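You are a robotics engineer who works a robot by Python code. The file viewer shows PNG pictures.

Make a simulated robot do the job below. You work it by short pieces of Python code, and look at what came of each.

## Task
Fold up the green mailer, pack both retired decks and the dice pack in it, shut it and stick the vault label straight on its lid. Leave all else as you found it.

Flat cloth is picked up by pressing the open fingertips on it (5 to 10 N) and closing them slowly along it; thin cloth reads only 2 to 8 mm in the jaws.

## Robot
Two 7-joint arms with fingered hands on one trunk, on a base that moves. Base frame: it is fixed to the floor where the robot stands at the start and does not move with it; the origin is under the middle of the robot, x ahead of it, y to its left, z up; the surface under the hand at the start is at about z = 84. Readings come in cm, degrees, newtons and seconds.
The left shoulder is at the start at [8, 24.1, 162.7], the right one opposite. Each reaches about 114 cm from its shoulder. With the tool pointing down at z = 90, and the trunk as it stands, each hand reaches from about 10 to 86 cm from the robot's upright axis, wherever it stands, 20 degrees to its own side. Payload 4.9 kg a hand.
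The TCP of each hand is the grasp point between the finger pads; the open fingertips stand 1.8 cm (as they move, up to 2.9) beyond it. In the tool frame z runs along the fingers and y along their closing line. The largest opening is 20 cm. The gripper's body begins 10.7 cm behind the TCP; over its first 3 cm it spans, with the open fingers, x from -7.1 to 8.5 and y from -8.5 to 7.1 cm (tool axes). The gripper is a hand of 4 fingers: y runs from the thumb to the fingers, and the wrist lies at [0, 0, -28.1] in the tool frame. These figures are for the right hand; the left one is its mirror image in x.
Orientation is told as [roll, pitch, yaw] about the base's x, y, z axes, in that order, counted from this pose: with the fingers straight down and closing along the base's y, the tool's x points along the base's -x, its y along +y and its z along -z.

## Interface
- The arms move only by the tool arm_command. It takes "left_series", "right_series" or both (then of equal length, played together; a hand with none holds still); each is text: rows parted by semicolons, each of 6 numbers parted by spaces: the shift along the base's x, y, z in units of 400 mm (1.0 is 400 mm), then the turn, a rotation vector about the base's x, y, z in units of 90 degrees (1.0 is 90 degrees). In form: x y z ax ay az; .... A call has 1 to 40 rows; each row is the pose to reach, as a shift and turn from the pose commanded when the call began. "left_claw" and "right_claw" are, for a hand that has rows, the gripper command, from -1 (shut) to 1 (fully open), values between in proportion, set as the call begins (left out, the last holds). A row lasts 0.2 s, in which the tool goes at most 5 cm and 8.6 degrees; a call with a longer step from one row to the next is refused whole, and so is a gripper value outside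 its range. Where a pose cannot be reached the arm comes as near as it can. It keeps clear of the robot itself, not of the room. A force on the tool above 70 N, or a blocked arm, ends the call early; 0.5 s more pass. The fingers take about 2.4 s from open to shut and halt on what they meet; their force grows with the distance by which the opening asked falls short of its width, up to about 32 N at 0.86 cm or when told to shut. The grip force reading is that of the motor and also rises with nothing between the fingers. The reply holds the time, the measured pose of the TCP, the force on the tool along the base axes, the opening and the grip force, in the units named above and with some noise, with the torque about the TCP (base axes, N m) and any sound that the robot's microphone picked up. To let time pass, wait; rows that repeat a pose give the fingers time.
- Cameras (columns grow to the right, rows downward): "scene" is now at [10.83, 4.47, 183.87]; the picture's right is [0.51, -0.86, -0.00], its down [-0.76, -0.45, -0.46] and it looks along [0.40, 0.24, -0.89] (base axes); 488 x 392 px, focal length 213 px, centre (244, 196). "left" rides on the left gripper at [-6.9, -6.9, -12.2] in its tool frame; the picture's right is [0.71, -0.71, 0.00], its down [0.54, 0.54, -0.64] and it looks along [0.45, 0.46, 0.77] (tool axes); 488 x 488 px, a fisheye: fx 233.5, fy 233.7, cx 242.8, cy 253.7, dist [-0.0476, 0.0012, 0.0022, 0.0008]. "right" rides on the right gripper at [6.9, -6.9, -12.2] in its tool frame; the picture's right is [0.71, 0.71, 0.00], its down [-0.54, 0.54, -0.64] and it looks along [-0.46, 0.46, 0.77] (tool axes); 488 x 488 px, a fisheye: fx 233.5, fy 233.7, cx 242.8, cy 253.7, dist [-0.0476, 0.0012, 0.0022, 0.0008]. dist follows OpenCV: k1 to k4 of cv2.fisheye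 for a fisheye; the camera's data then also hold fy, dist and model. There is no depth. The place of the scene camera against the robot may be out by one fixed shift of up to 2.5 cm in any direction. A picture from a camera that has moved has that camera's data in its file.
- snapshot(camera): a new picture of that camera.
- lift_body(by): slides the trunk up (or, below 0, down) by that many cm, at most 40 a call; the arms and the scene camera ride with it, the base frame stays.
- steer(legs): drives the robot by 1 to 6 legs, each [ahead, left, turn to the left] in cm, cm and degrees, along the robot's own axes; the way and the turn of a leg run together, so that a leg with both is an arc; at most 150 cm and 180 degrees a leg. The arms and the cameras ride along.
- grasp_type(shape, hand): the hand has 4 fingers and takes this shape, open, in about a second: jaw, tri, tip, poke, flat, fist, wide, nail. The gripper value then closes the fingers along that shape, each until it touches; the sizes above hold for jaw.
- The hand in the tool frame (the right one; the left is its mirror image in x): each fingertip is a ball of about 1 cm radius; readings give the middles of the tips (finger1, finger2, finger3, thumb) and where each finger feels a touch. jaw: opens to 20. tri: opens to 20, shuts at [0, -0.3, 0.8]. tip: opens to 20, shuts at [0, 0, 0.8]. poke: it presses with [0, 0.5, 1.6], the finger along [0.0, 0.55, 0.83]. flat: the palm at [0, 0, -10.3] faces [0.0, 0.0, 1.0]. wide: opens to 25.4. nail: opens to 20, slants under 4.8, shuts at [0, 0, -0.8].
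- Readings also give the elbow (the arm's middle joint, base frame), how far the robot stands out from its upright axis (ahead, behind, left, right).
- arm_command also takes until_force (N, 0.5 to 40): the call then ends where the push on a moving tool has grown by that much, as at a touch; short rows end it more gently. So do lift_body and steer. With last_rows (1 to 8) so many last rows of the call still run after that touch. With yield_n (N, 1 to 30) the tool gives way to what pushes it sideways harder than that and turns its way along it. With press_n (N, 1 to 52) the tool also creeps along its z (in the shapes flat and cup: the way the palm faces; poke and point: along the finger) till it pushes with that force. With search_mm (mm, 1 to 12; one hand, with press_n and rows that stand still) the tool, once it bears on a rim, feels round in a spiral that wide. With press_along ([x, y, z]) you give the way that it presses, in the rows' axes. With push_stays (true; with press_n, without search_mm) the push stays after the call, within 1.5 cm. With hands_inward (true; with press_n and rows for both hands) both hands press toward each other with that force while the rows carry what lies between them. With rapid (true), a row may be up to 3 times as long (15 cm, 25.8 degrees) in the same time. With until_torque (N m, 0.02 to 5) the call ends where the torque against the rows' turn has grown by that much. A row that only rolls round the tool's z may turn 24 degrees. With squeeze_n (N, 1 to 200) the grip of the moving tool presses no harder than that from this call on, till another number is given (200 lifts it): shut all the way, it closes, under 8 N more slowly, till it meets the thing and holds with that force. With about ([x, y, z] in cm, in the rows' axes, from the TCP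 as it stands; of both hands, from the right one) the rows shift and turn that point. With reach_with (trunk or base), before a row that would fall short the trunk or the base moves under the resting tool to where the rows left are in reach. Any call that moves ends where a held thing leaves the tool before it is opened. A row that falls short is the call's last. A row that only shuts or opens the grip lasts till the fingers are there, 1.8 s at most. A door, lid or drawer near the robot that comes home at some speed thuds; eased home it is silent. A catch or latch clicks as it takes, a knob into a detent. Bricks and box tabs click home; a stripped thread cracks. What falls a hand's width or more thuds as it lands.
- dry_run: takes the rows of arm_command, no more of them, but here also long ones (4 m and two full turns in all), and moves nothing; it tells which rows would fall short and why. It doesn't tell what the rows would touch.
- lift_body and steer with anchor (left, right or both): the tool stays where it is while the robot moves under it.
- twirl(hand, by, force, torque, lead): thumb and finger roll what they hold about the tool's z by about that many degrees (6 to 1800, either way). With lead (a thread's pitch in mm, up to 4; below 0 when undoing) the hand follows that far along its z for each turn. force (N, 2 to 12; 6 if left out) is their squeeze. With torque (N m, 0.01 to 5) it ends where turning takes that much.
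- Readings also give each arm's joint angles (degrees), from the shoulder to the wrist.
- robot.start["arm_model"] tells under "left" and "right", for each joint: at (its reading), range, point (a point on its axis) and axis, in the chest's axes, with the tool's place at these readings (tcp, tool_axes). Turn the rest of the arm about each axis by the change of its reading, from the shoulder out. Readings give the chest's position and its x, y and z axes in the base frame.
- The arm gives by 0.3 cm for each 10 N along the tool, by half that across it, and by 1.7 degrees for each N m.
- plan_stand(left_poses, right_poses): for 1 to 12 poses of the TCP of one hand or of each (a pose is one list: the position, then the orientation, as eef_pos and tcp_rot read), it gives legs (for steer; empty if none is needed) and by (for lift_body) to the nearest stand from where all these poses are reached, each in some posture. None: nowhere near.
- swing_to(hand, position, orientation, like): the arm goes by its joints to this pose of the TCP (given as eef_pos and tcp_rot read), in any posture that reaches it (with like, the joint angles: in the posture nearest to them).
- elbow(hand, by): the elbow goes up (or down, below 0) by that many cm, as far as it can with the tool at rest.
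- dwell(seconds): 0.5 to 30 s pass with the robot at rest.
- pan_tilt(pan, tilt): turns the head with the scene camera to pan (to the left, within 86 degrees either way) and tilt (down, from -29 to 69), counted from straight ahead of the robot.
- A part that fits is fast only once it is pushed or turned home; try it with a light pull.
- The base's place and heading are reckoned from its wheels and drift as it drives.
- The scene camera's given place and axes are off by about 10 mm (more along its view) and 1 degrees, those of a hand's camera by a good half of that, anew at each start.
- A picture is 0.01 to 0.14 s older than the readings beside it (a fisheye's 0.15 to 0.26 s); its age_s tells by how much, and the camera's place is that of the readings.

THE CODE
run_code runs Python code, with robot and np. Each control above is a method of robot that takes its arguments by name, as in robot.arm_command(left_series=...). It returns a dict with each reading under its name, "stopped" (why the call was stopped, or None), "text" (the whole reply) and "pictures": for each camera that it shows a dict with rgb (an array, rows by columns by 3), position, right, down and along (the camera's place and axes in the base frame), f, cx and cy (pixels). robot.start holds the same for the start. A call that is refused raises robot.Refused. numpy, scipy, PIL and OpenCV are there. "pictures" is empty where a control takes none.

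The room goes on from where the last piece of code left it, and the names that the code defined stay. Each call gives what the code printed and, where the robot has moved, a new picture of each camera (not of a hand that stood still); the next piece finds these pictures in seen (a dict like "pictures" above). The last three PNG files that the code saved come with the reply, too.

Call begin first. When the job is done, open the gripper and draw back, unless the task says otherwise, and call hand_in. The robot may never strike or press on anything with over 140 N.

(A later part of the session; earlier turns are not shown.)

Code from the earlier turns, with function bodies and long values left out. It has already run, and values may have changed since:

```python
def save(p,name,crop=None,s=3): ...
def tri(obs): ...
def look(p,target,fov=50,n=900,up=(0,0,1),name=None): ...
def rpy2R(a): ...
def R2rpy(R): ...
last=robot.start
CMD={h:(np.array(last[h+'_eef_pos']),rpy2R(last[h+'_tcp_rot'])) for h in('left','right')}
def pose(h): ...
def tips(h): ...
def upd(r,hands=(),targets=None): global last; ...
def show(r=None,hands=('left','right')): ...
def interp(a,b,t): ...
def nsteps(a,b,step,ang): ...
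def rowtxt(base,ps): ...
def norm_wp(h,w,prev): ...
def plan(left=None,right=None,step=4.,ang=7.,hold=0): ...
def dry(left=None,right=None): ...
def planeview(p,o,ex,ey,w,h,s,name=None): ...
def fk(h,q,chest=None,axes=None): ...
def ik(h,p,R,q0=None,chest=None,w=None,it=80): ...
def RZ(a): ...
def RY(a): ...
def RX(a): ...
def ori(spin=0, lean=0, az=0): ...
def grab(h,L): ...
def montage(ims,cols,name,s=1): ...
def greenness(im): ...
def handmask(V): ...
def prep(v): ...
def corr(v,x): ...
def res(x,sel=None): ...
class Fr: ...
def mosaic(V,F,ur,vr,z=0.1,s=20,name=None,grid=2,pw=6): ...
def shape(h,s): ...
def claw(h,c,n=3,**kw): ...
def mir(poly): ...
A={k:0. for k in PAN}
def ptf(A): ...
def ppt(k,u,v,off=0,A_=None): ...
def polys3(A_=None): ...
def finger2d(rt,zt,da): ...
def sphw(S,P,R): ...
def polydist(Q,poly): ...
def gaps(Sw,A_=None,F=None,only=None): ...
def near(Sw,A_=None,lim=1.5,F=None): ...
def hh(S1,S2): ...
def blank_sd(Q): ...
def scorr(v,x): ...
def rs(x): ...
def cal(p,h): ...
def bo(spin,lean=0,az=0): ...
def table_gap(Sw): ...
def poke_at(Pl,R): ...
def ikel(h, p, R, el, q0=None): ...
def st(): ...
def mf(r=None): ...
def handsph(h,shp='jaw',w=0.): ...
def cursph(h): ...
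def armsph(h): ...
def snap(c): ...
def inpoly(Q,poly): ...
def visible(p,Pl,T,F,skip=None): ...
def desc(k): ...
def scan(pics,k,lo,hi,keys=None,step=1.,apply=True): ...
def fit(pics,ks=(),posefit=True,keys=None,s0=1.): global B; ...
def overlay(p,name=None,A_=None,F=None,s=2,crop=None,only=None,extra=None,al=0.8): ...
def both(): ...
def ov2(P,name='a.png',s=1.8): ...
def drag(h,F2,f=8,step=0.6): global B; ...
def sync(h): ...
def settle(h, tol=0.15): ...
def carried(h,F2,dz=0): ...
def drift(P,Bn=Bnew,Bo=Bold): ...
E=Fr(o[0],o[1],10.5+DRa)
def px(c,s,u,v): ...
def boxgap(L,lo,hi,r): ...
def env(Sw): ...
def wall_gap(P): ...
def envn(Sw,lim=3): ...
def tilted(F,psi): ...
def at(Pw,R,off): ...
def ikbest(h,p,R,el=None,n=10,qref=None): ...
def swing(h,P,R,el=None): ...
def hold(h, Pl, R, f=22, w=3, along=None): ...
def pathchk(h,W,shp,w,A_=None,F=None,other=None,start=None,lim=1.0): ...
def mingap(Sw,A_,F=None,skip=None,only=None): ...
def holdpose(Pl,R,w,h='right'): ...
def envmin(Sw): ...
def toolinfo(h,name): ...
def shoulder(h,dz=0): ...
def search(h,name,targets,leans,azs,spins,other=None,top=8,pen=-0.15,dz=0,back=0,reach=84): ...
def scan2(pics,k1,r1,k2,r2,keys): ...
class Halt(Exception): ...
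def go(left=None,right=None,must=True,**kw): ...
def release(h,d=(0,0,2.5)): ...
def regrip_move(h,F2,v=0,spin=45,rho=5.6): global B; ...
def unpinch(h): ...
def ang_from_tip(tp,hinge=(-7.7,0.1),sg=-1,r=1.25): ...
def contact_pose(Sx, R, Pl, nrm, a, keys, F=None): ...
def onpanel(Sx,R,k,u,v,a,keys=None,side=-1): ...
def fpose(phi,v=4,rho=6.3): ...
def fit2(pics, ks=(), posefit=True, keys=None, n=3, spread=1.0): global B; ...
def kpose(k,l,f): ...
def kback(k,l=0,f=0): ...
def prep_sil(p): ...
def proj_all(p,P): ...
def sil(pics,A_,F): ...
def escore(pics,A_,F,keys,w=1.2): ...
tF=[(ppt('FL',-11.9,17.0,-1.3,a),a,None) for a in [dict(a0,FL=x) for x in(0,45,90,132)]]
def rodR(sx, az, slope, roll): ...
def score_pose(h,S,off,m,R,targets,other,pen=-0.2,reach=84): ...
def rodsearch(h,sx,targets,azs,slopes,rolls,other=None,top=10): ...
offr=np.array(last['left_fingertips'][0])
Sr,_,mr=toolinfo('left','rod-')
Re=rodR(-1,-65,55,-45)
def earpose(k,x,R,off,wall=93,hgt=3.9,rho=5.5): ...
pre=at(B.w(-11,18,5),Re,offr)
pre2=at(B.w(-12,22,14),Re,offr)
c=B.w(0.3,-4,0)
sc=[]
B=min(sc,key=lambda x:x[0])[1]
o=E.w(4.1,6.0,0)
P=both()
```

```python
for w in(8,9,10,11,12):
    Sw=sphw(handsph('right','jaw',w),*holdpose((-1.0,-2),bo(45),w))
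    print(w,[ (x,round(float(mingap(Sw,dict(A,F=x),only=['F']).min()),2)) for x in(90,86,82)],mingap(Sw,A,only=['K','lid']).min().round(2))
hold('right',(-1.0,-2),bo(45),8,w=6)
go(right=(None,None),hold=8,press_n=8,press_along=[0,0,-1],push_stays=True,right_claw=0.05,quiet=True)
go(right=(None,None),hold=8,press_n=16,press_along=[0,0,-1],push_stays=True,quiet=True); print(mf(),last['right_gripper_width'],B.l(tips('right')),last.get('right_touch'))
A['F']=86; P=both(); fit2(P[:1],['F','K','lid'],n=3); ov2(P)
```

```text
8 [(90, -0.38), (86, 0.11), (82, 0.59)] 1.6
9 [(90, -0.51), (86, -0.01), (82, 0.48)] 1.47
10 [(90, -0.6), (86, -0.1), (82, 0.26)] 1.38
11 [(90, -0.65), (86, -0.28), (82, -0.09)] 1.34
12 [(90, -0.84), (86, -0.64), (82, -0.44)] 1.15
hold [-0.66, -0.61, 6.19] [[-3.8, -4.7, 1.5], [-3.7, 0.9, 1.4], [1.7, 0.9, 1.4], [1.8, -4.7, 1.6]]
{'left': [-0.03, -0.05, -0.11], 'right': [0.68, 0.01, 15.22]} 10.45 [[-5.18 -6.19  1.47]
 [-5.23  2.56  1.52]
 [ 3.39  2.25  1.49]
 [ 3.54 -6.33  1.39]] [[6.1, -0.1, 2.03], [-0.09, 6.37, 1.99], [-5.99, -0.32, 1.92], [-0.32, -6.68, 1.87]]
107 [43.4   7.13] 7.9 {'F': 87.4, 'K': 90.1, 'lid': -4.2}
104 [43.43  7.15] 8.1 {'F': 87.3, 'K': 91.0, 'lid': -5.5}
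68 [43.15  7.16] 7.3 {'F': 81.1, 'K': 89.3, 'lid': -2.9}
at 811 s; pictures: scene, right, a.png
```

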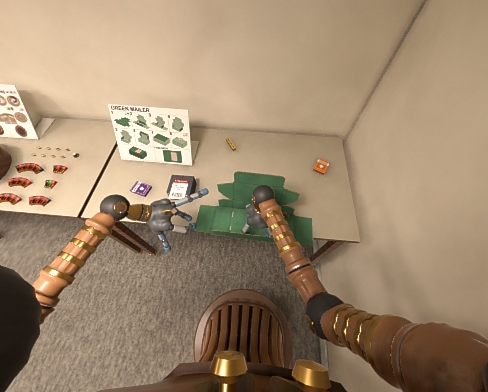

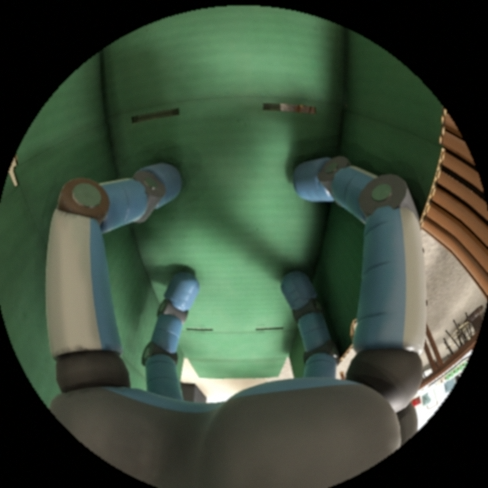

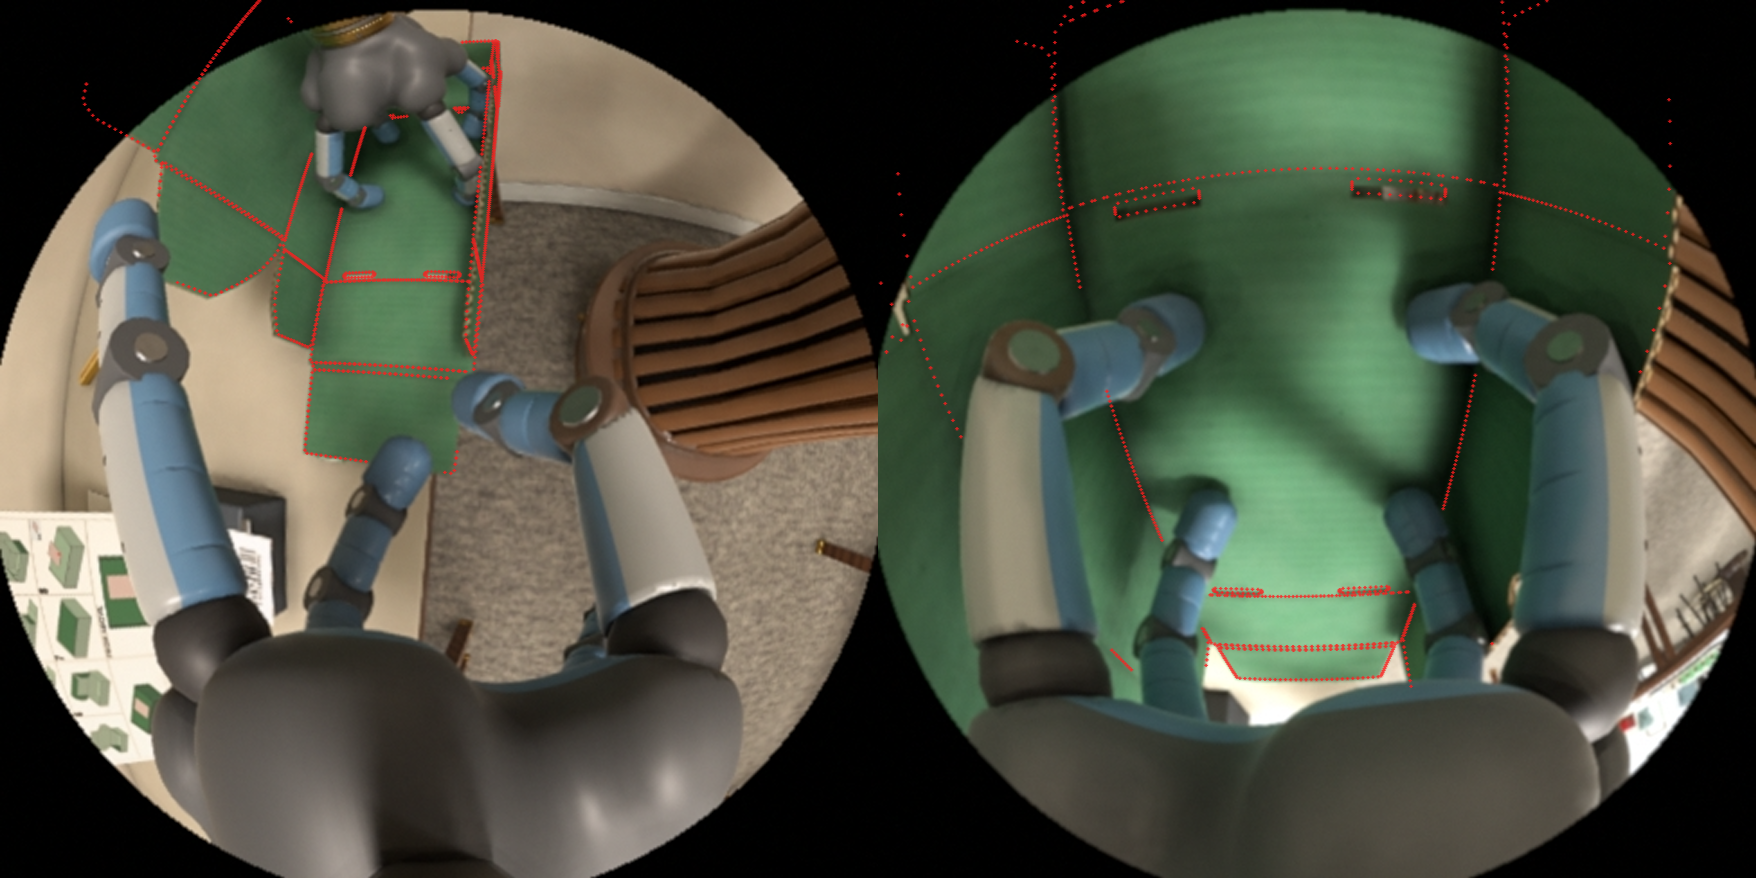

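```python
go(right=(None,None),hold=6,press_n=8,press_along=[0,0,-1],push_stays=True,right_claw=0.2,quiet=True)
go(right=(None,None),hold=6,press_n=16,press_along=[0,0,-1],push_stays=True,quiet=True); print(mf(),last['right_gripper_width'],last.get('right_touch'))
A['F']=84; P=both(); fit2(P[:1],['F'],n=2)
Re=rodR(-1,-65,55,-45)
pre=at(B.w(-11.5,18,5),Re,offr); pre2=at(B.w(-12,22,14),Re,offr)
go(left=[pre2,pre],step=3,quiet=True); settle('left')
for xs in((-8,0,10,20),(30,40,50)):
    r=go(left=[earpose('FL',x,Re,offr,wall=A['F'],hgt=3.6) for x in xs],step=0.5,hold=3,quiet=True,until_force=4); print(xs[-1],mf(),last['left_ft_force'],last.get('left_touch'),B.l(tips('left'))[0])
    if r['stopped']: break
A.update(FL=xs[-1]); P=both(); ov2(P)
```

```text
{'left': [0.03, -0.19, -0.16], 'right': [-0.29, 1.01, 15.24]} 12.05 [[7.22, -0.13, 1.95], [0.12, 7.08, 2.01], [-6.95, -0.18, 1.91], None]
72 [43.85  7.14] 9.1 {'F': 84.0}
89 [44.05  7.18] 8.8 {'F': 84.7}
20 {'left': [-1.21, -0.51, -0.13], 'right': [-0.5, -0.22, 16.27]} [-0.8, 0.8, -0.4] [[-15.49, 0.6, -1.01], None, None, None] [-7.63 17.65  3.57]
50 {'left': [-0.5, 0.59, 0.15], 'right': [0.17, 0.29, 16.28]} [1.1, 0.9, 0.6] [[-16.4, -0.63, -1.97], None, None, None] [-3.74 16.29  4.34]
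at 826 s; pictures: scene, right, left, a.png
```

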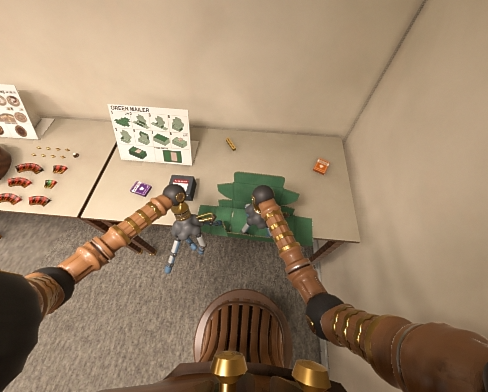

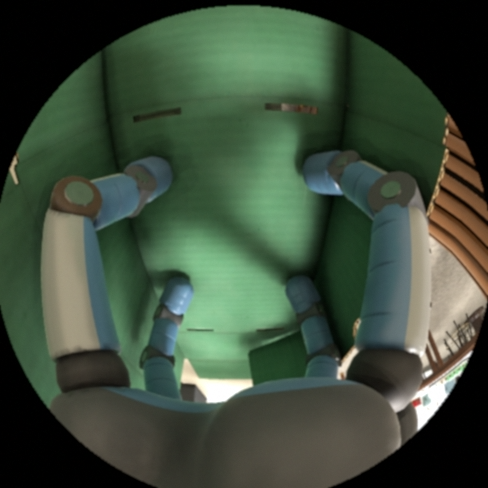

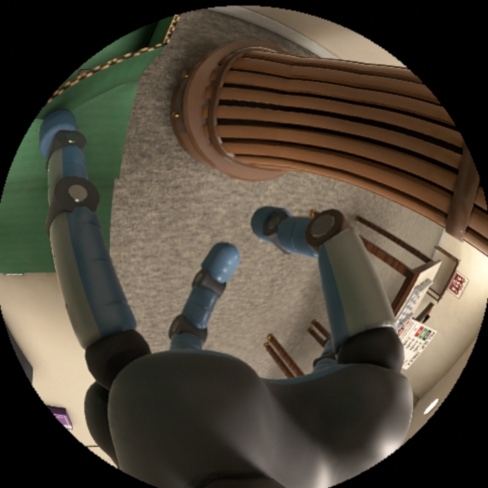

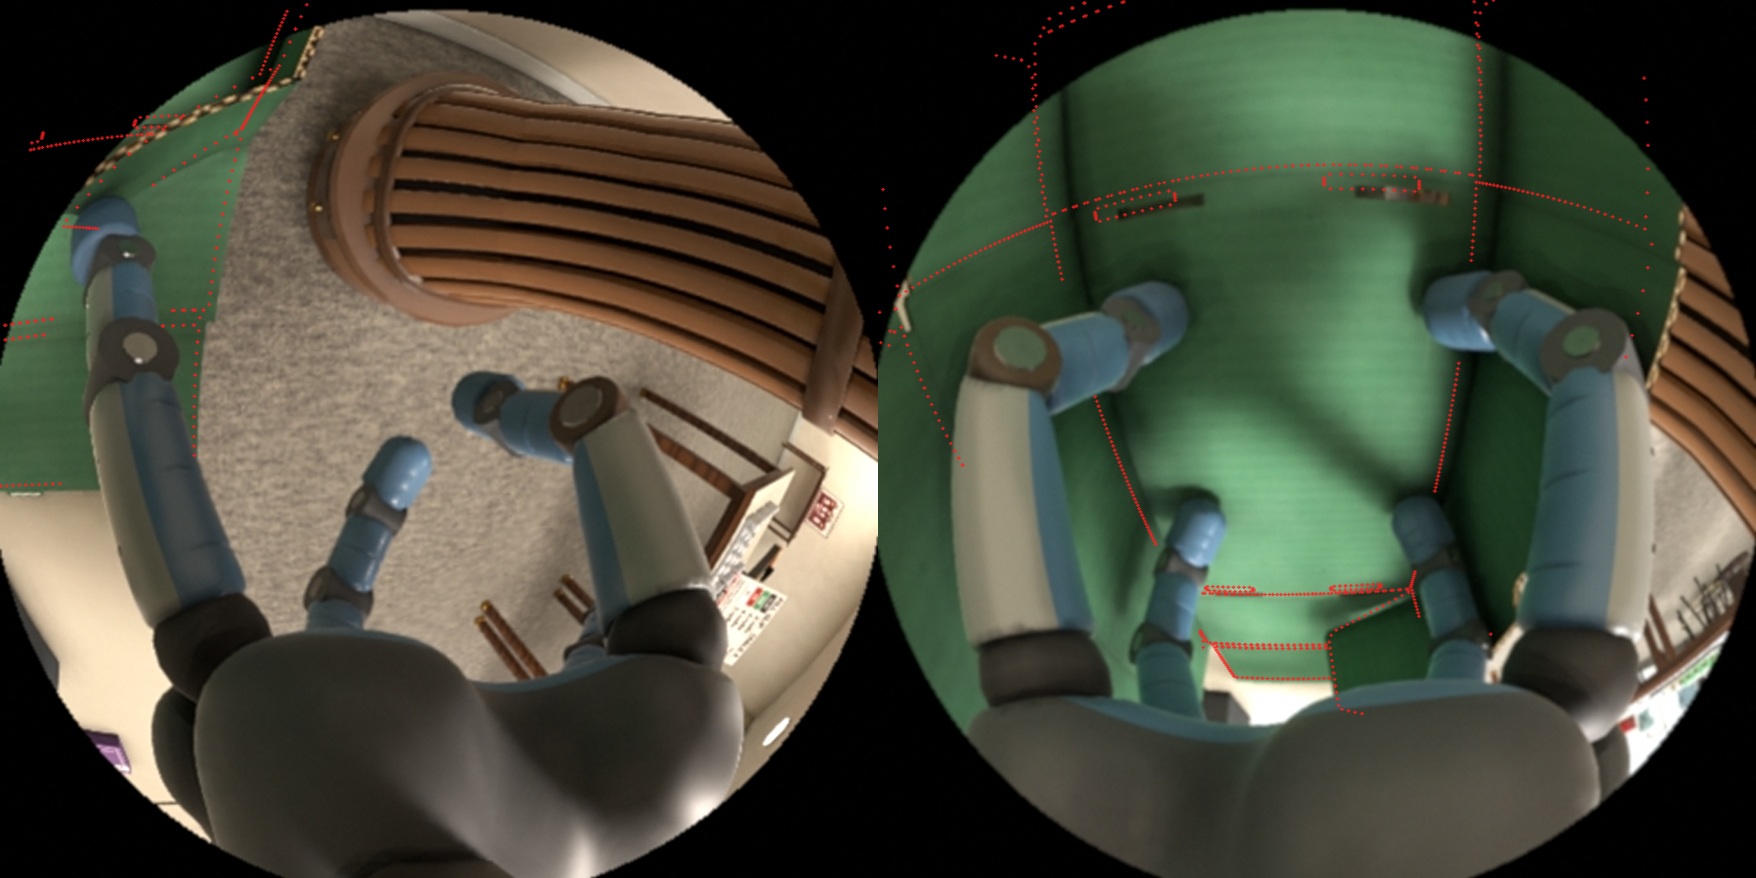

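```python
B=Fr(43.4,7.13,7.9); A['F']=84
r=go(left=[earpose('FL',x,Re,offr,wall=84,hgt=3.6) for x in(65,80,95,110,120,128)],step=0.5,hold=5,quiet=True,until_force=4); print(mf(),last.get('left_touch'),B.l(tips('left'))[0])
P1=both(); A['FL']=128; scan(P1,'FL',110,145); im1=overlay(P1[1],s=1.8)
go(left=[earpose('FL',x,Re,offr,wall=84,hgt=3.6) for x in(110,90,70)]+[at(B.w(-3,19,12),Re,offr)],step=1,quiet=True)
vL2=(B.w(-5,27,18),bo(-45,35,-80))
go(left=vL2,step=3,quiet=True); settle('left')
P=both(); A['FL']=92; scan(P,'FL',70,115); fit2(P[:1],['F','FL','K'],posefit=False,n=2); montage([im1,overlay(P[0],s=1.8)],2,'a.png')
```

```text
{'left': [-0.13, 0.84, 0.31], 'right': [0.43, 0.08, 15.8]} [[-15.19, -0.75, -1.56], None, None, None] [-2.24  9.21  4.82]
FL [(122.0, -508)]
FL [(81.0, -333), (95.0, -350)]
136 [43.4   7.13] 7.9 {'F': 87.3, 'FL': 87.9, 'K': 90.1}
135 [43.4   7.13] 7.9 {'F': 87.4, 'FL': 88.0, 'K': 90.2}
at 838 s; pictures: scene, left, a.png
```

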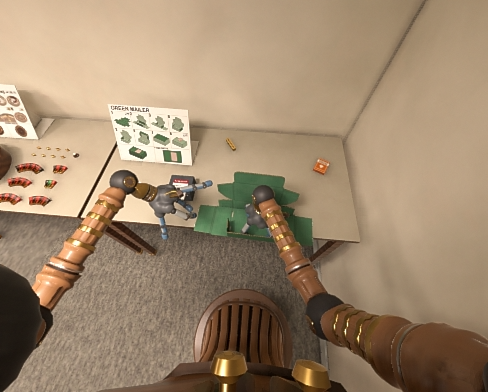

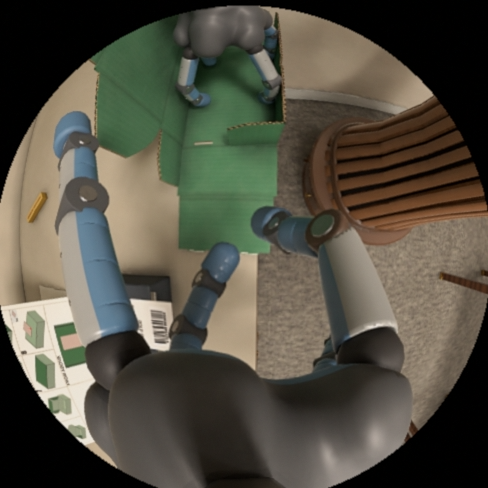

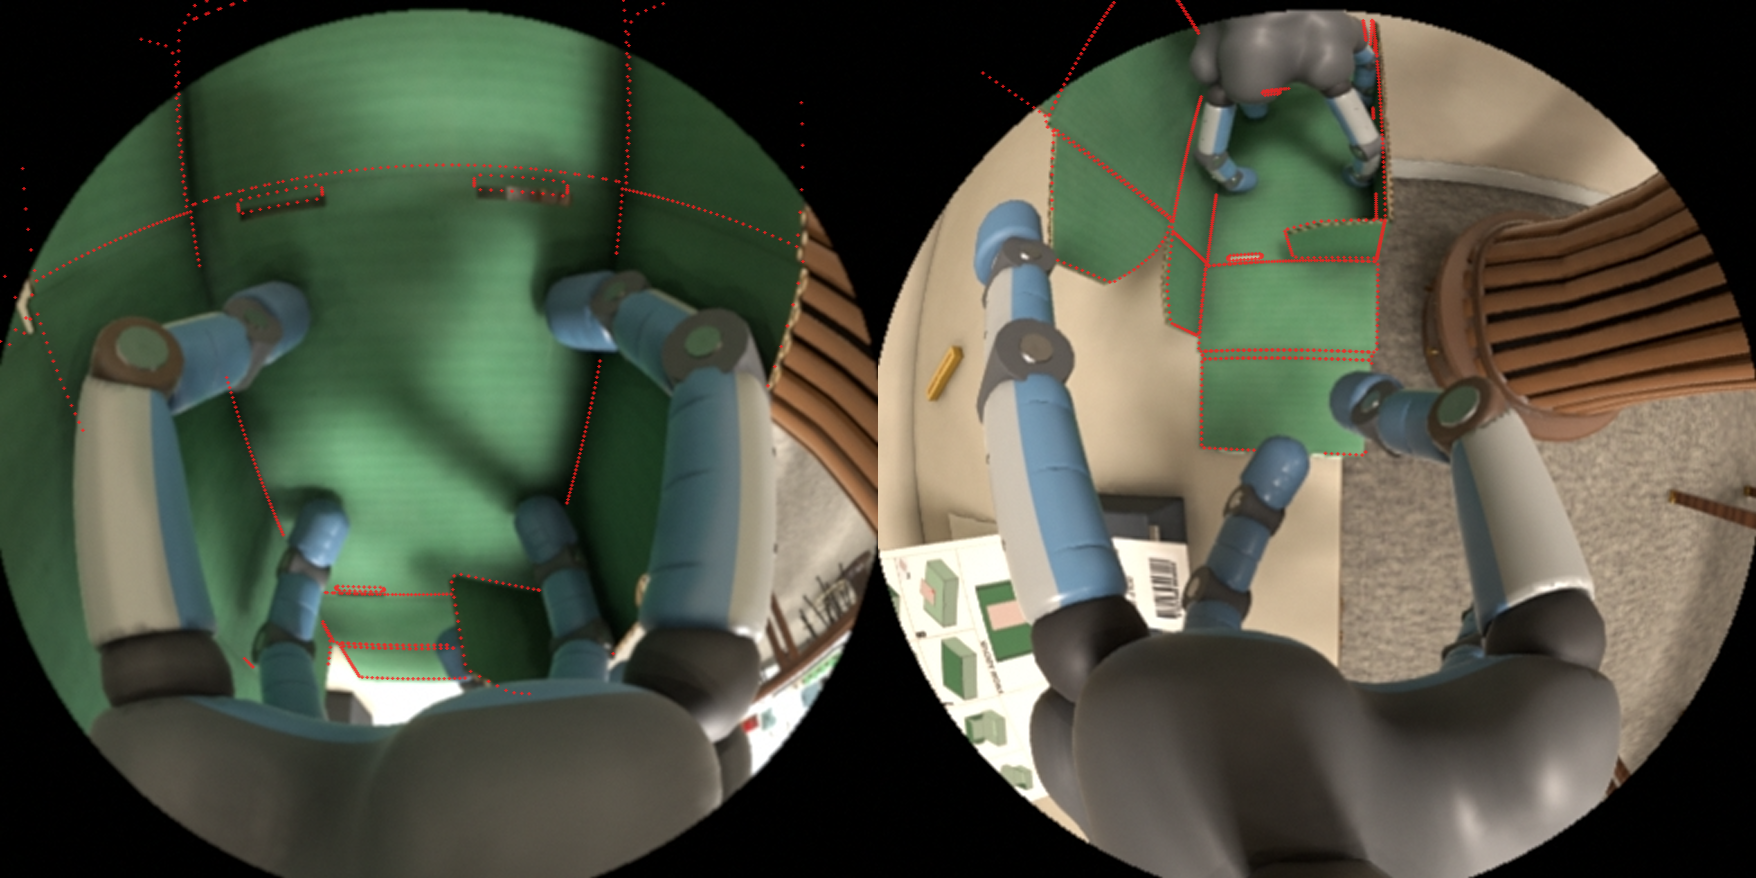

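```python
release('right',(0,0,0.6))
p=pose('right')[0]; l=B.l(p); print(l)
go(right=(B.w(1.2,-2,l[2]),None),step=0.5,quiet=True,until_force=4)
go(right=(None,None),hold=8,press_n=16,press_along=[0,0,-1],push_stays=True,quiet=True); print(mf(),B.l(tips('right')))
P=both(); A['K']=86; fit2(P[:1],['F','K','lid'],n=2,spread=0.5)
Rk=rodR(-1,-80,40,-78)
tK=[(ppt('KL',11.3,17.1,-1.3,a),a,None) for a in [dict(A,KL=x) for x in(0,20,45,90,130)]]
print(score_pose('left',Sr,offr,mr,Rk,tK,cursph('right'),reach=86))
preK=at(B.w(11.5,18,4.2),Rk,offr); preK2=at(B.w(12,24,10),Rk,offr); preK3=at(B.w(8,26,20),Rk,offr)
pathchk('left',[preK3,preK2,preK],'tip',2,lim=3)
EK=[earpose('KL',x,Rk,offr,wall=A['K'],hgt=3.6) for x in(-8,0,15,30,50,70,90,110,120,131)]
pathchk('left',EK,'tip',2,dict(A,KL=135),start=preK,lim=3)
dry(left=[preK3,preK2,preK]+EK);
```

```text
[-0.82 -1.86  2.87]
{'left': [0.13, -0.01, 0.06], 'right': [-1.11, -0.8, 13.76]} [[-3.71 -6.64  1.41]
 [-3.5   3.25  1.34]
 [ 6.22  3.08  1.42]
 [ 6.24 -6.69  1.39]]
316 [43.86  7.09] 7.5 {'F': 91.3, 'K': 84.6, 'lid': -2.5}
317 [43.87  7.18] 7.5 {'F': 90.9, 'K': 84.5, 'lid': -1.2}
(-0.4, 'fing', 83)
{'KL': (1.74, 22.4, 2), 'disp': (-0.3, 10.3, 2)}
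{'base': (2.75, 22.9, 9), 'F': (2.05, 32.9, 9), 'FL': (1.31, 22.4, 7), 'KL': (0.43, 22.9, 9), 'OL': (2.29, 22.9, 2), 'DL': (2.58, 60.0, 0), 'table': (2.3, 22.9, 0), 'disp': (-0.0, 10.3, 0)}
left hand would fall short: row 3, 4, 5, 6, 7, 8, 9, 10, 11, 12, 13, 14, 15, 16 (row 3: joint 1 at its end (1 is at the shoulder); short by 2.3 cm and 15.0 degrees; another posture of the arm reaches the last pose; with reach_with the robot looks for a place from which the rows are in reach)
left fingertips at the last pose, as now bent (base frame): [[45.6, 16.6, 88.2], [32.0, 21.9, 90.2], [20.2, 27.5, 97.4], [31.9, 19.3, 93.0]]
at 842 s; pictures: scene, right
```

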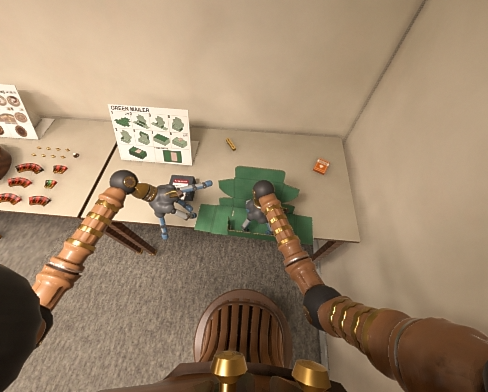

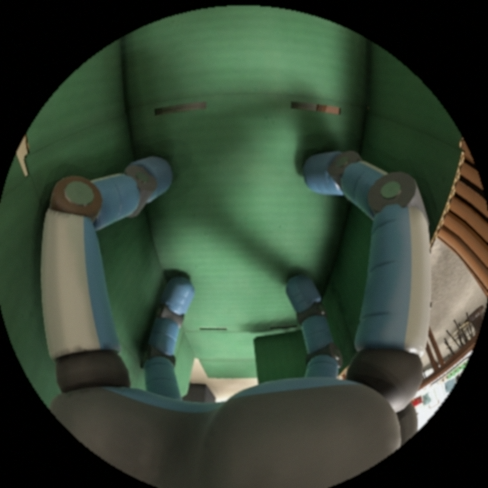

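```python
B=Fr(43.6,7.12,7.7); A.update(F=89,K=85,lid=-2)
tK=[(ppt('KL',11.3,17.3,-1.3,a),a,None) for a in [dict(A,KL=x) for x in(-10,0,20,45,90,130)]]
tK[0]=(tK[0][0],dict(A),None)
for sx in(-1,1):
    for r in rodsearch('left',sx,tK,(-70,-85,-100,-115),(50,60,68,76),range(-60,91,15),cursph('right'),top=8): print(sx,r)
```

```text
-1 (0.6, -100, 68, -45, 'pan', 78, 30)
-1 (0.5, -85, 68, -15, 'disp', 73, 22)
-1 (0.5, -85, 68, 0, 'disp', 72, 20)
-1 (0.2, -85, 60, 0, 'disp', 72, 12)
-1 (0.1, -85, 60, -15, 'disp', 74, 15)
-1 (0.1, -85, 60, 15, 'disp', 71, 15)
-1 (0.1, -100, 60, -45, 'pan', 79, 28)
-1 (0.1, -100, 60, -30, 'disp', 77, 21)
1 (1.6, -100, 68, -60, 'pan', 79, 36)
1 (1.0, -100, 68, -45, 'pan', 78, 30)
1 (0.7, -100, 60, -60, 'disp', 81, 36)
1 (0.5, -85, 68, -15, 'disp', 73, 22)
1 (0.5, -85, 68, 0, 'disp', 72, 20)
1 (0.2, -85, 60, 0, 'disp', 72, 12)
1 (0.1, -85, 60, -15, 'disp', 74, 15)
1 (0.1, -85, 60, 15, 'disp', 71, 15)
at 842 s; pictures: none, as the robot has not moved
```

```python
st()
for az,sl,ro in((-100,68,-45),(-105,66,-52),(-100,66,-55)):
    Rk=rodR(-1,az,sl,ro); print(az,sl,ro)
    preK=at(B.w(11.2,17.6,4.0),Rk,offr); preK2=at(B.w(12,24,5),Rk,offr); preK3=at(B.w(8,26,14),Rk,offr)
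    pathchk('left',[preK3,preK2,preK],'tip',2,lim=3)
    for x in(0,20,45,90,130):
        Sw=sphw(Sr,*earpose('KL',x,Rk,offr,wall=85,hgt=3.6,rho=5.7)); print('  ',x,{k:v[:2] for k,v in near(Sw,dict(A,KL=x),2).items()},envn(Sw,2.2),round(hh(Sw,cursph('right')),1))
```

```text
left B [-5.44 27.13 17.98] q [-75.5, -36.9, 68.8, 108.5, 66.7, -80.0, 54.3] elbow [-12.1, 48.44, 126.67] wall 102.3
right B [ 1.14 -1.72  2.19] q [-25.9, 7.3, 0.7, 81.5, 0.0, -88.7, -107.4] elbow [11.07, -18.19, 119.51] wall 32.6
-100 68 -45
{'KL': (1.79, 22.4, 2), 'DL': (-0.6, 60.0, 2), 'table': (2.8, 22.9, 2), 'disp': (-0.5, 12.9, 2)}
   0 {'KL': (-0.06, 22.4), 'DL': (1.52, 60.0)} {'disp': (1.1, 11.9)} 10.6
   20 {'KL': (0.01, 22.9), 'DL': (1.84, 20.4)} {'disp': (1.0, 11.9)} 10.6
   45 {'KL': (0.03, 22.9)} {} 10.1
   90 {'FL': (1.8, 22.9), 'KL': (0.06, 22.9)} {} 6.5
   130 {'KL': (0.05, 22.9), 'DL': (1.02, 50.0), 'T': (1.29, 52.0)} {} 3.0
-105 66 -52
{'KL': (1.83, 22.9, 2), 'DL': (-1.35, 60.0, 2), 'table': (2.8, 22.9, 2), 'disp': (-0.6, 12.9, 2)}
   0 {'KL': (-0.01, 22.9), 'DL': (0.65, 60.0)} {'disp': (1.0, 11.9)} 10.6
   20 {'KL': (0.01, 22.9)} {'disp': (0.9, 11.9)} 10.6
   45 {'KL': (0.03, 22.9)} {} 10.1
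   90 {'FL': (1.8, 22.9), 'KL': (0.06, 22.9)} {} 6.9
   130 {'KL': (0.05, 22.9), 'DL': (0.76, 50.0), 'T': (1.41, 52.0)} {} 3.4
-100 66 -55
{'KL': (1.78, 22.4, 2), 'DL': (-1.87, 60.0, 2), 'table': (2.8, 22.9, 2), 'disp': (-0.3, 12.9, 2)}
   0 {'KL': (-0.07, 22.4), 'DL': (0.18, 60.0)} {'disp': (1.4, 11.9)} 10.6
   20 {'KL': (-0.0, 22.9)} {'disp': (1.6, 11.4)} 10.6
   45 {'KL': (0.02, 22.9)} {} 9.9
   90 {'FL': (1.79, 22.9), 'KL': (0.05, 22.9)} {} 6.6
   130 {'KL': (0.05, 22.9), 'DL': (1.72, 50.0)} {} 3.0
at 842 s; pictures: none, as the robot has not moved
```

```python
release('right',(0,0,0.8)); l=B.l(pose('right')[0])
claw('right',-0.4,n=6)
go(right=[(B.w(0,-2,4),None),(B.w(-0.5,-2,13),None),(B.w(-8,-22,19),bo(45,20,40))],step=2,quiet=True)
shape('right','tip'); claw('right',-0.8,n=14); offR=np.array(last['right_fingertips'][0]); print(last['right_fingertips'])
go(left=(B.w(-10,28,24),bo(-45,25,-45)),quiet=True)
shape('left','jaw'); claw('left',-0.4,n=10)
swing('left',B.w(-12,28,24),bo(-45,15,-30))
go(left=(B.w(-1,2,14),bo(-45)),quiet=True); settle('left')
P=both(); fit2(P,['F','K','lid','FL'],n=3,spread=0.7); ov2(P); st()
```

```text
[[14.57, -0.05, -1.37], [0.03, 1.96, 0.78], [-14.53, -0.03, -1.33], [0.04, -2.05, 0.87]]
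ik [-48. -28.  46. 135.  27. -99.  58.] 0.01 [-18.  37. 122.]
None [27.85, 33.2, 108.18] [-46.8, -28.9, 45.4, 135.7, 26.5, -98.6, 58.3] [-18.43, 37.45, 122.57]
486 [44.02  7.37] 7.8 {'F': 89.0, 'K': 85.3, 'lid': 1.3, 'FL': 85.2}
467 [44.04  7.4 ] 8.1 {'F': 88.5, 'K': 86.2, 'lid': 0.2, 'FL': 85.8}
437 [44.17  7.44] 7.5 {'F': 88.0, 'K': 86.4, 'lid': 0.5, 'FL': 86.4}
left B [-1.23  2.01 13.94] q [-58.5, 6.6, 34.8, 100.0, -4.2, -105.5, 65.5] elbow [2.46, 18.89, 119.18] wall 70.7
right B [ -8.41 -22.18  18.95] q [-13.0, -21.0, 15.2, 129.3, 17.7, -92.7, -130.0] elbow [-7.79, -29.69, 120.27] wall 24.6
at 871 s; pictures: scene, right, left, a.png
```

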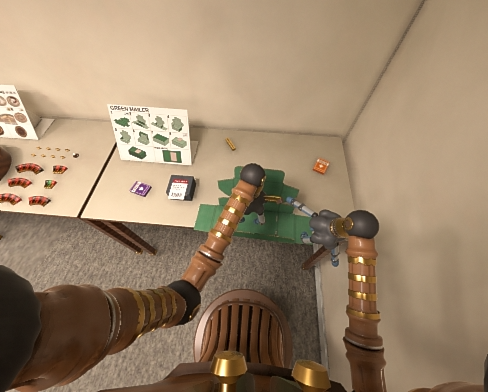

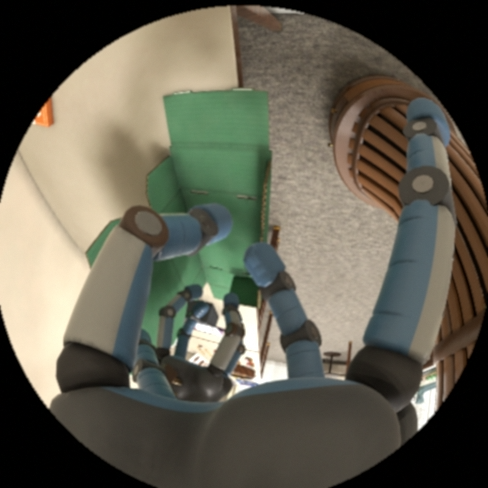

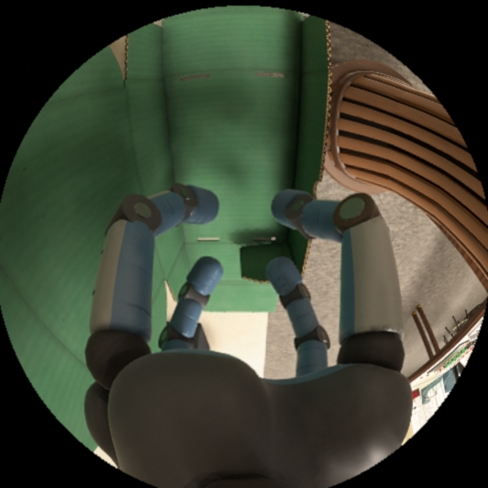

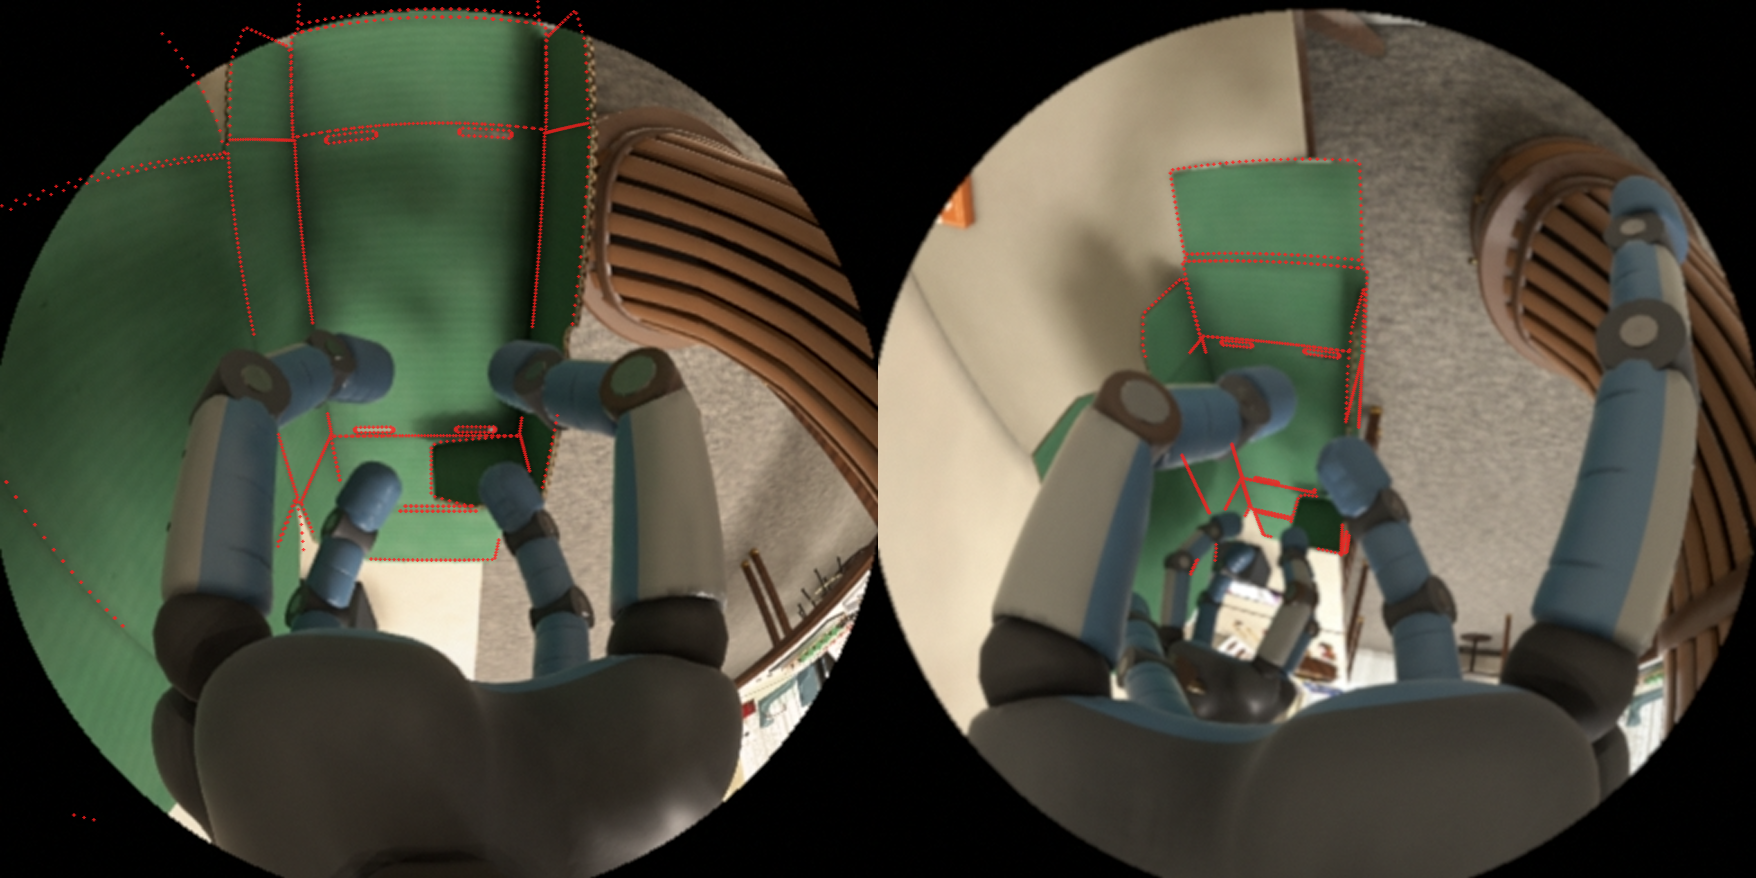

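```python
def spread_hold(h,u,v,R,c=0.2):
    go(**{h:(B.w(u*0.5,v,12),R)},quiet=True,step=2)
    hold(h,(u,v),R,8,w=6)
    go(**{h:(None,None),h+'_claw':c},hold=9,press_n=8,press_along=[0,0,-1],push_stays=True,quiet=True)
    go(**{h:(None,None)},hold=6,press_n=16,press_along=[0,0,-1],push_stays=True,quiet=True); print(mf()[h],last[h+'_gripper_width'],B.l(pose(h)[0]))
spread_hold('left',-1.1,1.8,bo(-135))
SR_,_,mR_=toolinfo('right','rod+')
ReR=rodR(1,65,55,45)
tF=[(ppt('FR',-11.3,-17.1,-1.3,a),a,None) for a in [dict(A,F=86,FR=x) for x in(0,45,90,134)]]
print(score_pose('right',SR_,offR,mR_,ReR,tF,cursph('left')))
pre=at(B.w(-11.5,-18,5),ReR,offR); pre2=at(B.w(-12,-21,14),ReR,offR)
pathchk('right',[pre2,pre],'tip',2,lim=4)
EF=[earpose('FR',x,ReR,offR,wall=86,hgt=3.6) for x in(-8,0,10,20,35,50,65,80,95,110,122,133)]
dry(right=[pre2,pre]+EF);
```

```text
hold [-0.77, 0.35, 5.77] [[-3.9, -0.9, 1.4], [1.6, -0.8, 1.5], [1.7, 4.7, 1.4], [-3.9, 4.7, 1.5]]
[-0.42, 0.0, 15.11] 11.92 [-1.01  1.88  2.17]
(4.2, 'envf', 64)
{'FR': (2.5, 2.9, 1)}
right hand would fall short: row 5, 6, 7, 8, 9, 10, 11, 12, 13, 14, 15, 16, 17, 18, 19, 20, 21, 22 (row 5: joint 2, 7 at its end (1 is at the shoulder); short by 1.9 cm and 17.0 degrees; another posture of the arm reaches the last pose; with reach_with the robot looks for a place from which the rows are in reach)
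right fingertips at the last pose, as now bent (base frame): [[42.2, -1.7, 87.9], [31.5, -11.9, 89.1], [20.7, -20.0, 95.5], [29.5, -9.0, 90.6]]
at 885 s; pictures: scene, left
```

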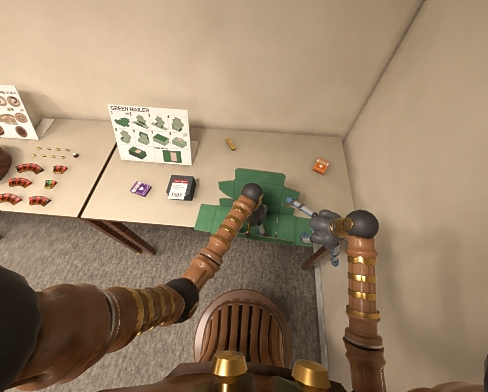

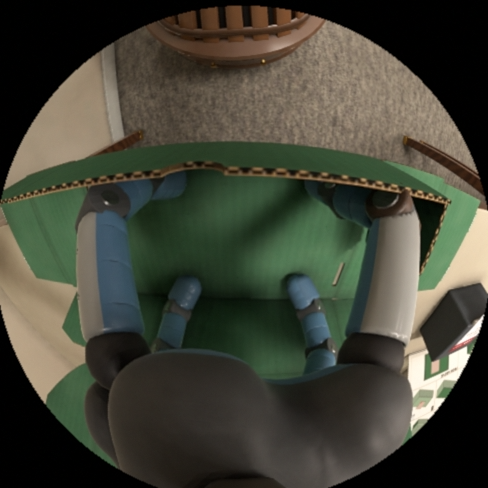

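```python
W=[(B.w(-11,-25,19),bo(0,10,30)),(B.w(-12,-26,18),bo(-70,10,30)),pre2,pre]
pathchk('right',W,'tip',2,lim=4,other=np.vstack([cursph('left'),armsph('left')]))
r=dry(right=W+EF)
if 'every row is in reach' in r['text']:
    go(right=W,step=3,quiet=True); settle('right'); st()
    for seg in(EF[:4],EF[4:8],EF[8:]):
        r=go(right=seg,step=0.5,hold=4,quiet=True,until_force=4); print(mf(),last.get('right_touch'),B.l(tips('right'))[0])
        if r['stopped']: break
    P1=both(); A['FR']=128; scan(P1,'FR',110,145); ov2(P1)
```

```text
{'FR': (2.5, 2.9, 3)}
right hand would fall short: row 11, 12, 13, 14, 15, 16, 17, 18, 19, 20, 21, 22, 23, 24, 25 (row 11: joint 2, 7 at its end (1 is at the shoulder); short by 0.9 cm and 111.0 degrees; another posture of the arm reaches the last pose; with reach_with the robot looks for a place from which the rows are in reach)
right fingertips at the last pose, as now bent (base frame): [[42.2, -1.7, 87.9], [31.5, -11.9, 89.1], [20.7, -20.0, 95.5], [29.5, -9.0, 90.6]]
at 885 s; pictures: scene
```

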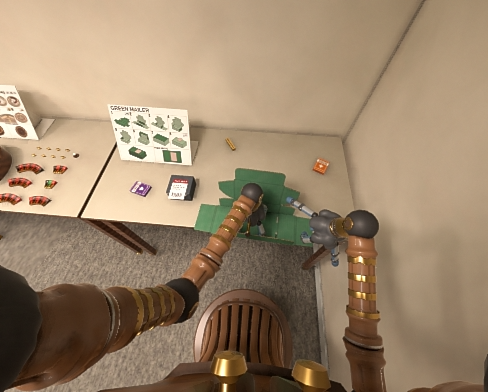

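```python
go(right=W[:2],step=3,quiet=True); st()
r=dry(right=W[2:]+EF)
if 'every row is in reach' in r['text']:
    go(right=W[2:],step=3,quiet=True); settle('right'); st()
    for seg in(EF[:4],EF[4:8],EF[8:]):
        r=go(right=seg,step=0.5,hold=4,quiet=True,until_force=4); print(mf(),last.get('right_touch'),B.l(tips('right'))[0])
        if r['stopped']: break
    P1=both(); A['FR']=128; scan(P1,'FR',110,145); ov2(P1)
```

```text
left B [-0.97  1.73  2.14] q [-51.4, 6.4, 27.9, 83.4, -2.9, -88.9, -23.4] elbow [2.68, 19.18, 119.06] wall 70.9
right B [-11.94 -25.89  17.9 ] q [8.9, -20.5, -1.1, 129.7, 5.5, -101.0, -24.4] elbow [-8.61, -23.82, 119.86] wall 30.5
every row is in reach
right fingertips at the last pose, as now bent (base frame): [[42.2, -1.7, 87.9], [31.5, -11.9, 89.1], [20.7, -20.0, 95.5], [29.5, -9.0, 90.6]]
STOPPED: stopped in row 1 (right hand): the arm was blocked (forearm on something outside); the commanded pose is now t
Traceback (most recent call last):
  File "code92", line 5, in <module>
    go(right=W[2:],step=3,quiet=True); settle('right'); st()
    ~~^^^^^^^^^^^^^^^^^^^^^^^^^^^^^^^
  File "code59", line 9, in go
    if must and r['stopped'] and 'until_force' not in kw and 'until_torque' not in kw: raise Halt(r['stopped'])
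                                                                                       ^^^^^^^^^^^^^^^^^^^^^^^^
Halt: stopped in row 1 (right hand): the arm was blocked (forearm on something outside); the commanded pose is now the measured one
at 894 s; pictures: scene, right
```

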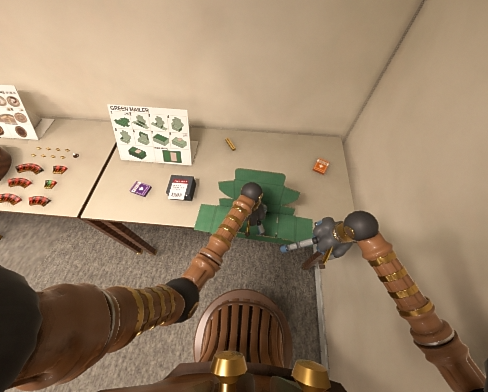

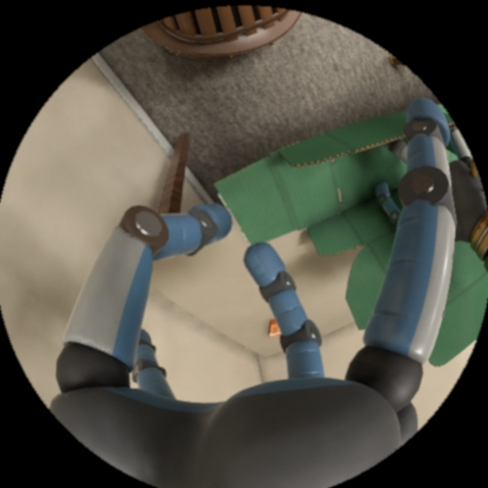

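```python
print(last['text']); st(); print(envn(armsph('right'),10))
```

```text
t: 894.1
left_eef_pos: [42.87, 9.03, 86.23]
left_tcp_rot: [0.0, -0.1, -127.6]
left_ft_force: [-0.5, 0.7, 2.4]
left_torque: [-0.09, 0.05, 0.02]
left_gripper_width: 11.86
left_finger_force: 0.1
left_shape: jaw
left_fingertips: [[-7.09, 0.17, 0.93], [-0.01, 6.97, 0.74], [6.64, -0.04, 0.82], [0.05, -7.05, 0.71]]
left_touch: [[-7.26, -0.39, 2.04], -, -, [-0.77, -9.94, -5.54]]
left_joint angles: [-51.2, 6.3, 27.9, 83.6, -2.8, -89.1, -23.7]
left_elbow: [2.68, 19.18, 119.06]
right_eef_pos: [35.86, -19.74, 101.82]
right_tcp_rot: [9.9, 1.7, -62.3]
right_ft_force: [-0.8, -0.1, -0.7]
right_torque: [-0.01, 0.02, -0.01]
right_gripper_width: 2.04
right_finger_force: 0.0
right_shape: tip
right_fingertips: [[14.57, -0.05, -1.37], [0.03, 1.96, 0.78], [-14.62, 0.01, -1.27], [0.04, -2.05, 0.87]]
right_joint angles: [-65.7, -37.7, 45.1, 129.7, 25.3, -89.9, 14.1]
right_elbow: [-0.35, -49.0, 126.28]
right joints allow a turn about the tool's z of: [190.0, -220.0]
the right forearm leant on something, up to 32 N
trunk travel left (down, up): [-65.1, 18.9]
robot x, y, heading: [-8.57, -1.83, 9.8]
stands out: [61.2, 30.0, 35.0, 56.8]
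chest position: [-8.46, -1.66, 163.25]
chest axes: [[0.9856, 0.1691, -0.0022], [-0.1691, 0.9856, 0.0007], [0.0023, -0.0003, 1.0]]
head pan, tilt: [4.9, 59.9]
stops so far: 1
stopped in row 1 (right hand): the arm was blocked (forearm on something outside); the commanded pose is now the measured one
left B [-0.91  1.8   2.23] q [-51.2, 6.3, 27.9, 83.6, -2.8, -89.1, -23.7] elbow [2.68, 19.18, 119.06] wall 70.9
right B [-11.77 -25.75  17.82] q [-65.7, -37.7, 45.1, 129.7, 25.3, -89.9, 14.1] elbow [-0.35, -49.0, 126.28] wall 4.3
{'rwall': (-2.4, 70.0)}
at 894 s; pictures: none, as the robot has not moved
```

```python
r=robot.elbow(hand='right',by=-6); upd(r); print(r['stopped'],[l for l in r['text'].split('\n') if 'leant' in l]); st(); CMD['right']=pose('right')
release('left',(0,0,0.8)); claw('left',-0.4,n=6)
go(left=[(B.w(0,1.8,4),None),(B.w(-0.5,1.8,14),None)],step=2,quiet=True); settle('left')
P=both(); fit2(P,['F','K','lid','FL'],n=2,spread=0.5); Bold=B
go(left=(B.w(-10,14,20),None),quiet=True); st()
```

```text
None ['the right forearm leant on something, up to 8 N']
left B [-0.95  1.81  2.18] q [-51.3, 6.3, 27.8, 83.6, -3.0, -89.0, -23.4] elbow [2.68, 19.18, 119.06] wall 70.9
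right B [-11.87 -25.86  17.77] q [-22.0, -22.7, 21.3, 129.8, 12.4, -98.9, -12.2] elbow [-8.15, -32.28, 120.33] wall 22.1
243 [44.2   7.26] 6.6 {'F': 83.0, 'K': 90.1, 'lid': -5.0, 'FL': 87.2}
239 [44.16  7.27] 6.8 {'F': 82.9, 'K': 90.1, 'lid': -5.2, 'FL': 88.3}
left B [-9.82 13.88 20.06] q [-45.7, -8.0, 27.9, 122.2, 4.2, -114.8, -27.4] elbow [-6.16, 26.75, 118.37] wall 79.9
right B [-11.27 -26.06  17.82] q [-22.2, -22.5, 21.4, 129.6, 12.3, -99.0, -12.1] elbow [-7.5, -32.25, 120.56] wall 22.0
at 905 s; pictures: scene, left
```

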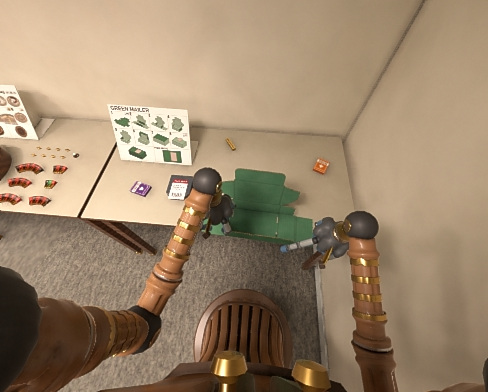

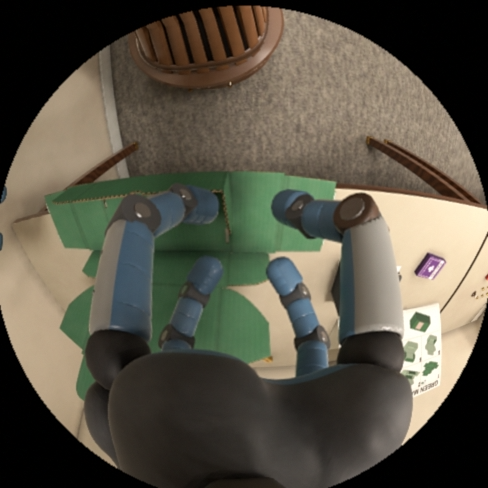

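```python
P=both(); fit2(P,['F','K','lid','FL'],n=2,spread=0.5); Bold=B; vl,vr=CMD['left'],CMD['right']
r=robot.steer(legs=[[0,16,0]]); upd(r,['left','right']); print(r['stopped'],r['robot x, y, heading'])
go(left=vl,right=vr,step=2,hold=2,quiet=True); settle('left'); settle('right'); st()
P=both(); fit2(P,['F','K','lid','FL'],n=3,spread=1); ov2(P)
o=B.w(Bold.l(E.w(0,0,0))); E=Fr(o[0],o[1],E.a+B.a-Bold.a); print(E.o,E.a,E.l(B.w(0,0,0)))
```

```text
237 [43.37  7.17] 6.9 {'F': 88.2, 'K': 89.2, 'lid': -10.1, 'FL': 91.4}
223 [43.43  7.15] 6.7 {'F': 87.5, 'K': 86.3, 'lid': -4.2, 'FL': 91.1}
None [-11.69, 14.77, 9.4]
left B [-9.21 14.   19.95] q [-52.3, 1.5, 16.6, 113.3, -0.5, -114.7, -11.6] elbow [-2.86, 37.24, 118.73] wall 89.6
right B [-10.63 -25.84  17.69] q [-16.6, -17.3, 41.6, 123.0, 19.5, -102.4, -35.5] elbow [-7.74, -14.86, 119.67] wall 39.2
291 [43.34  7.06] 6.9 {'F': 86.5, 'K': 88.2, 'lid': -8.0, 'FL': 91.1}
286 [43.37  7.08] 6.7 {'F': 86.1, 'K': 89.0, 'lid': -9.0, 'FL': 106.1}
287 [43.38  7.09] 6.8 {'F': 86.2, 'K': 89.3, 'lid': -9.7, 'FL': 90.9}
[40.22  0.65  0.  ] 10.060000000000002 [4.19 5.76 0.  ]
at 912 s; pictures: scene, left, a.png
```

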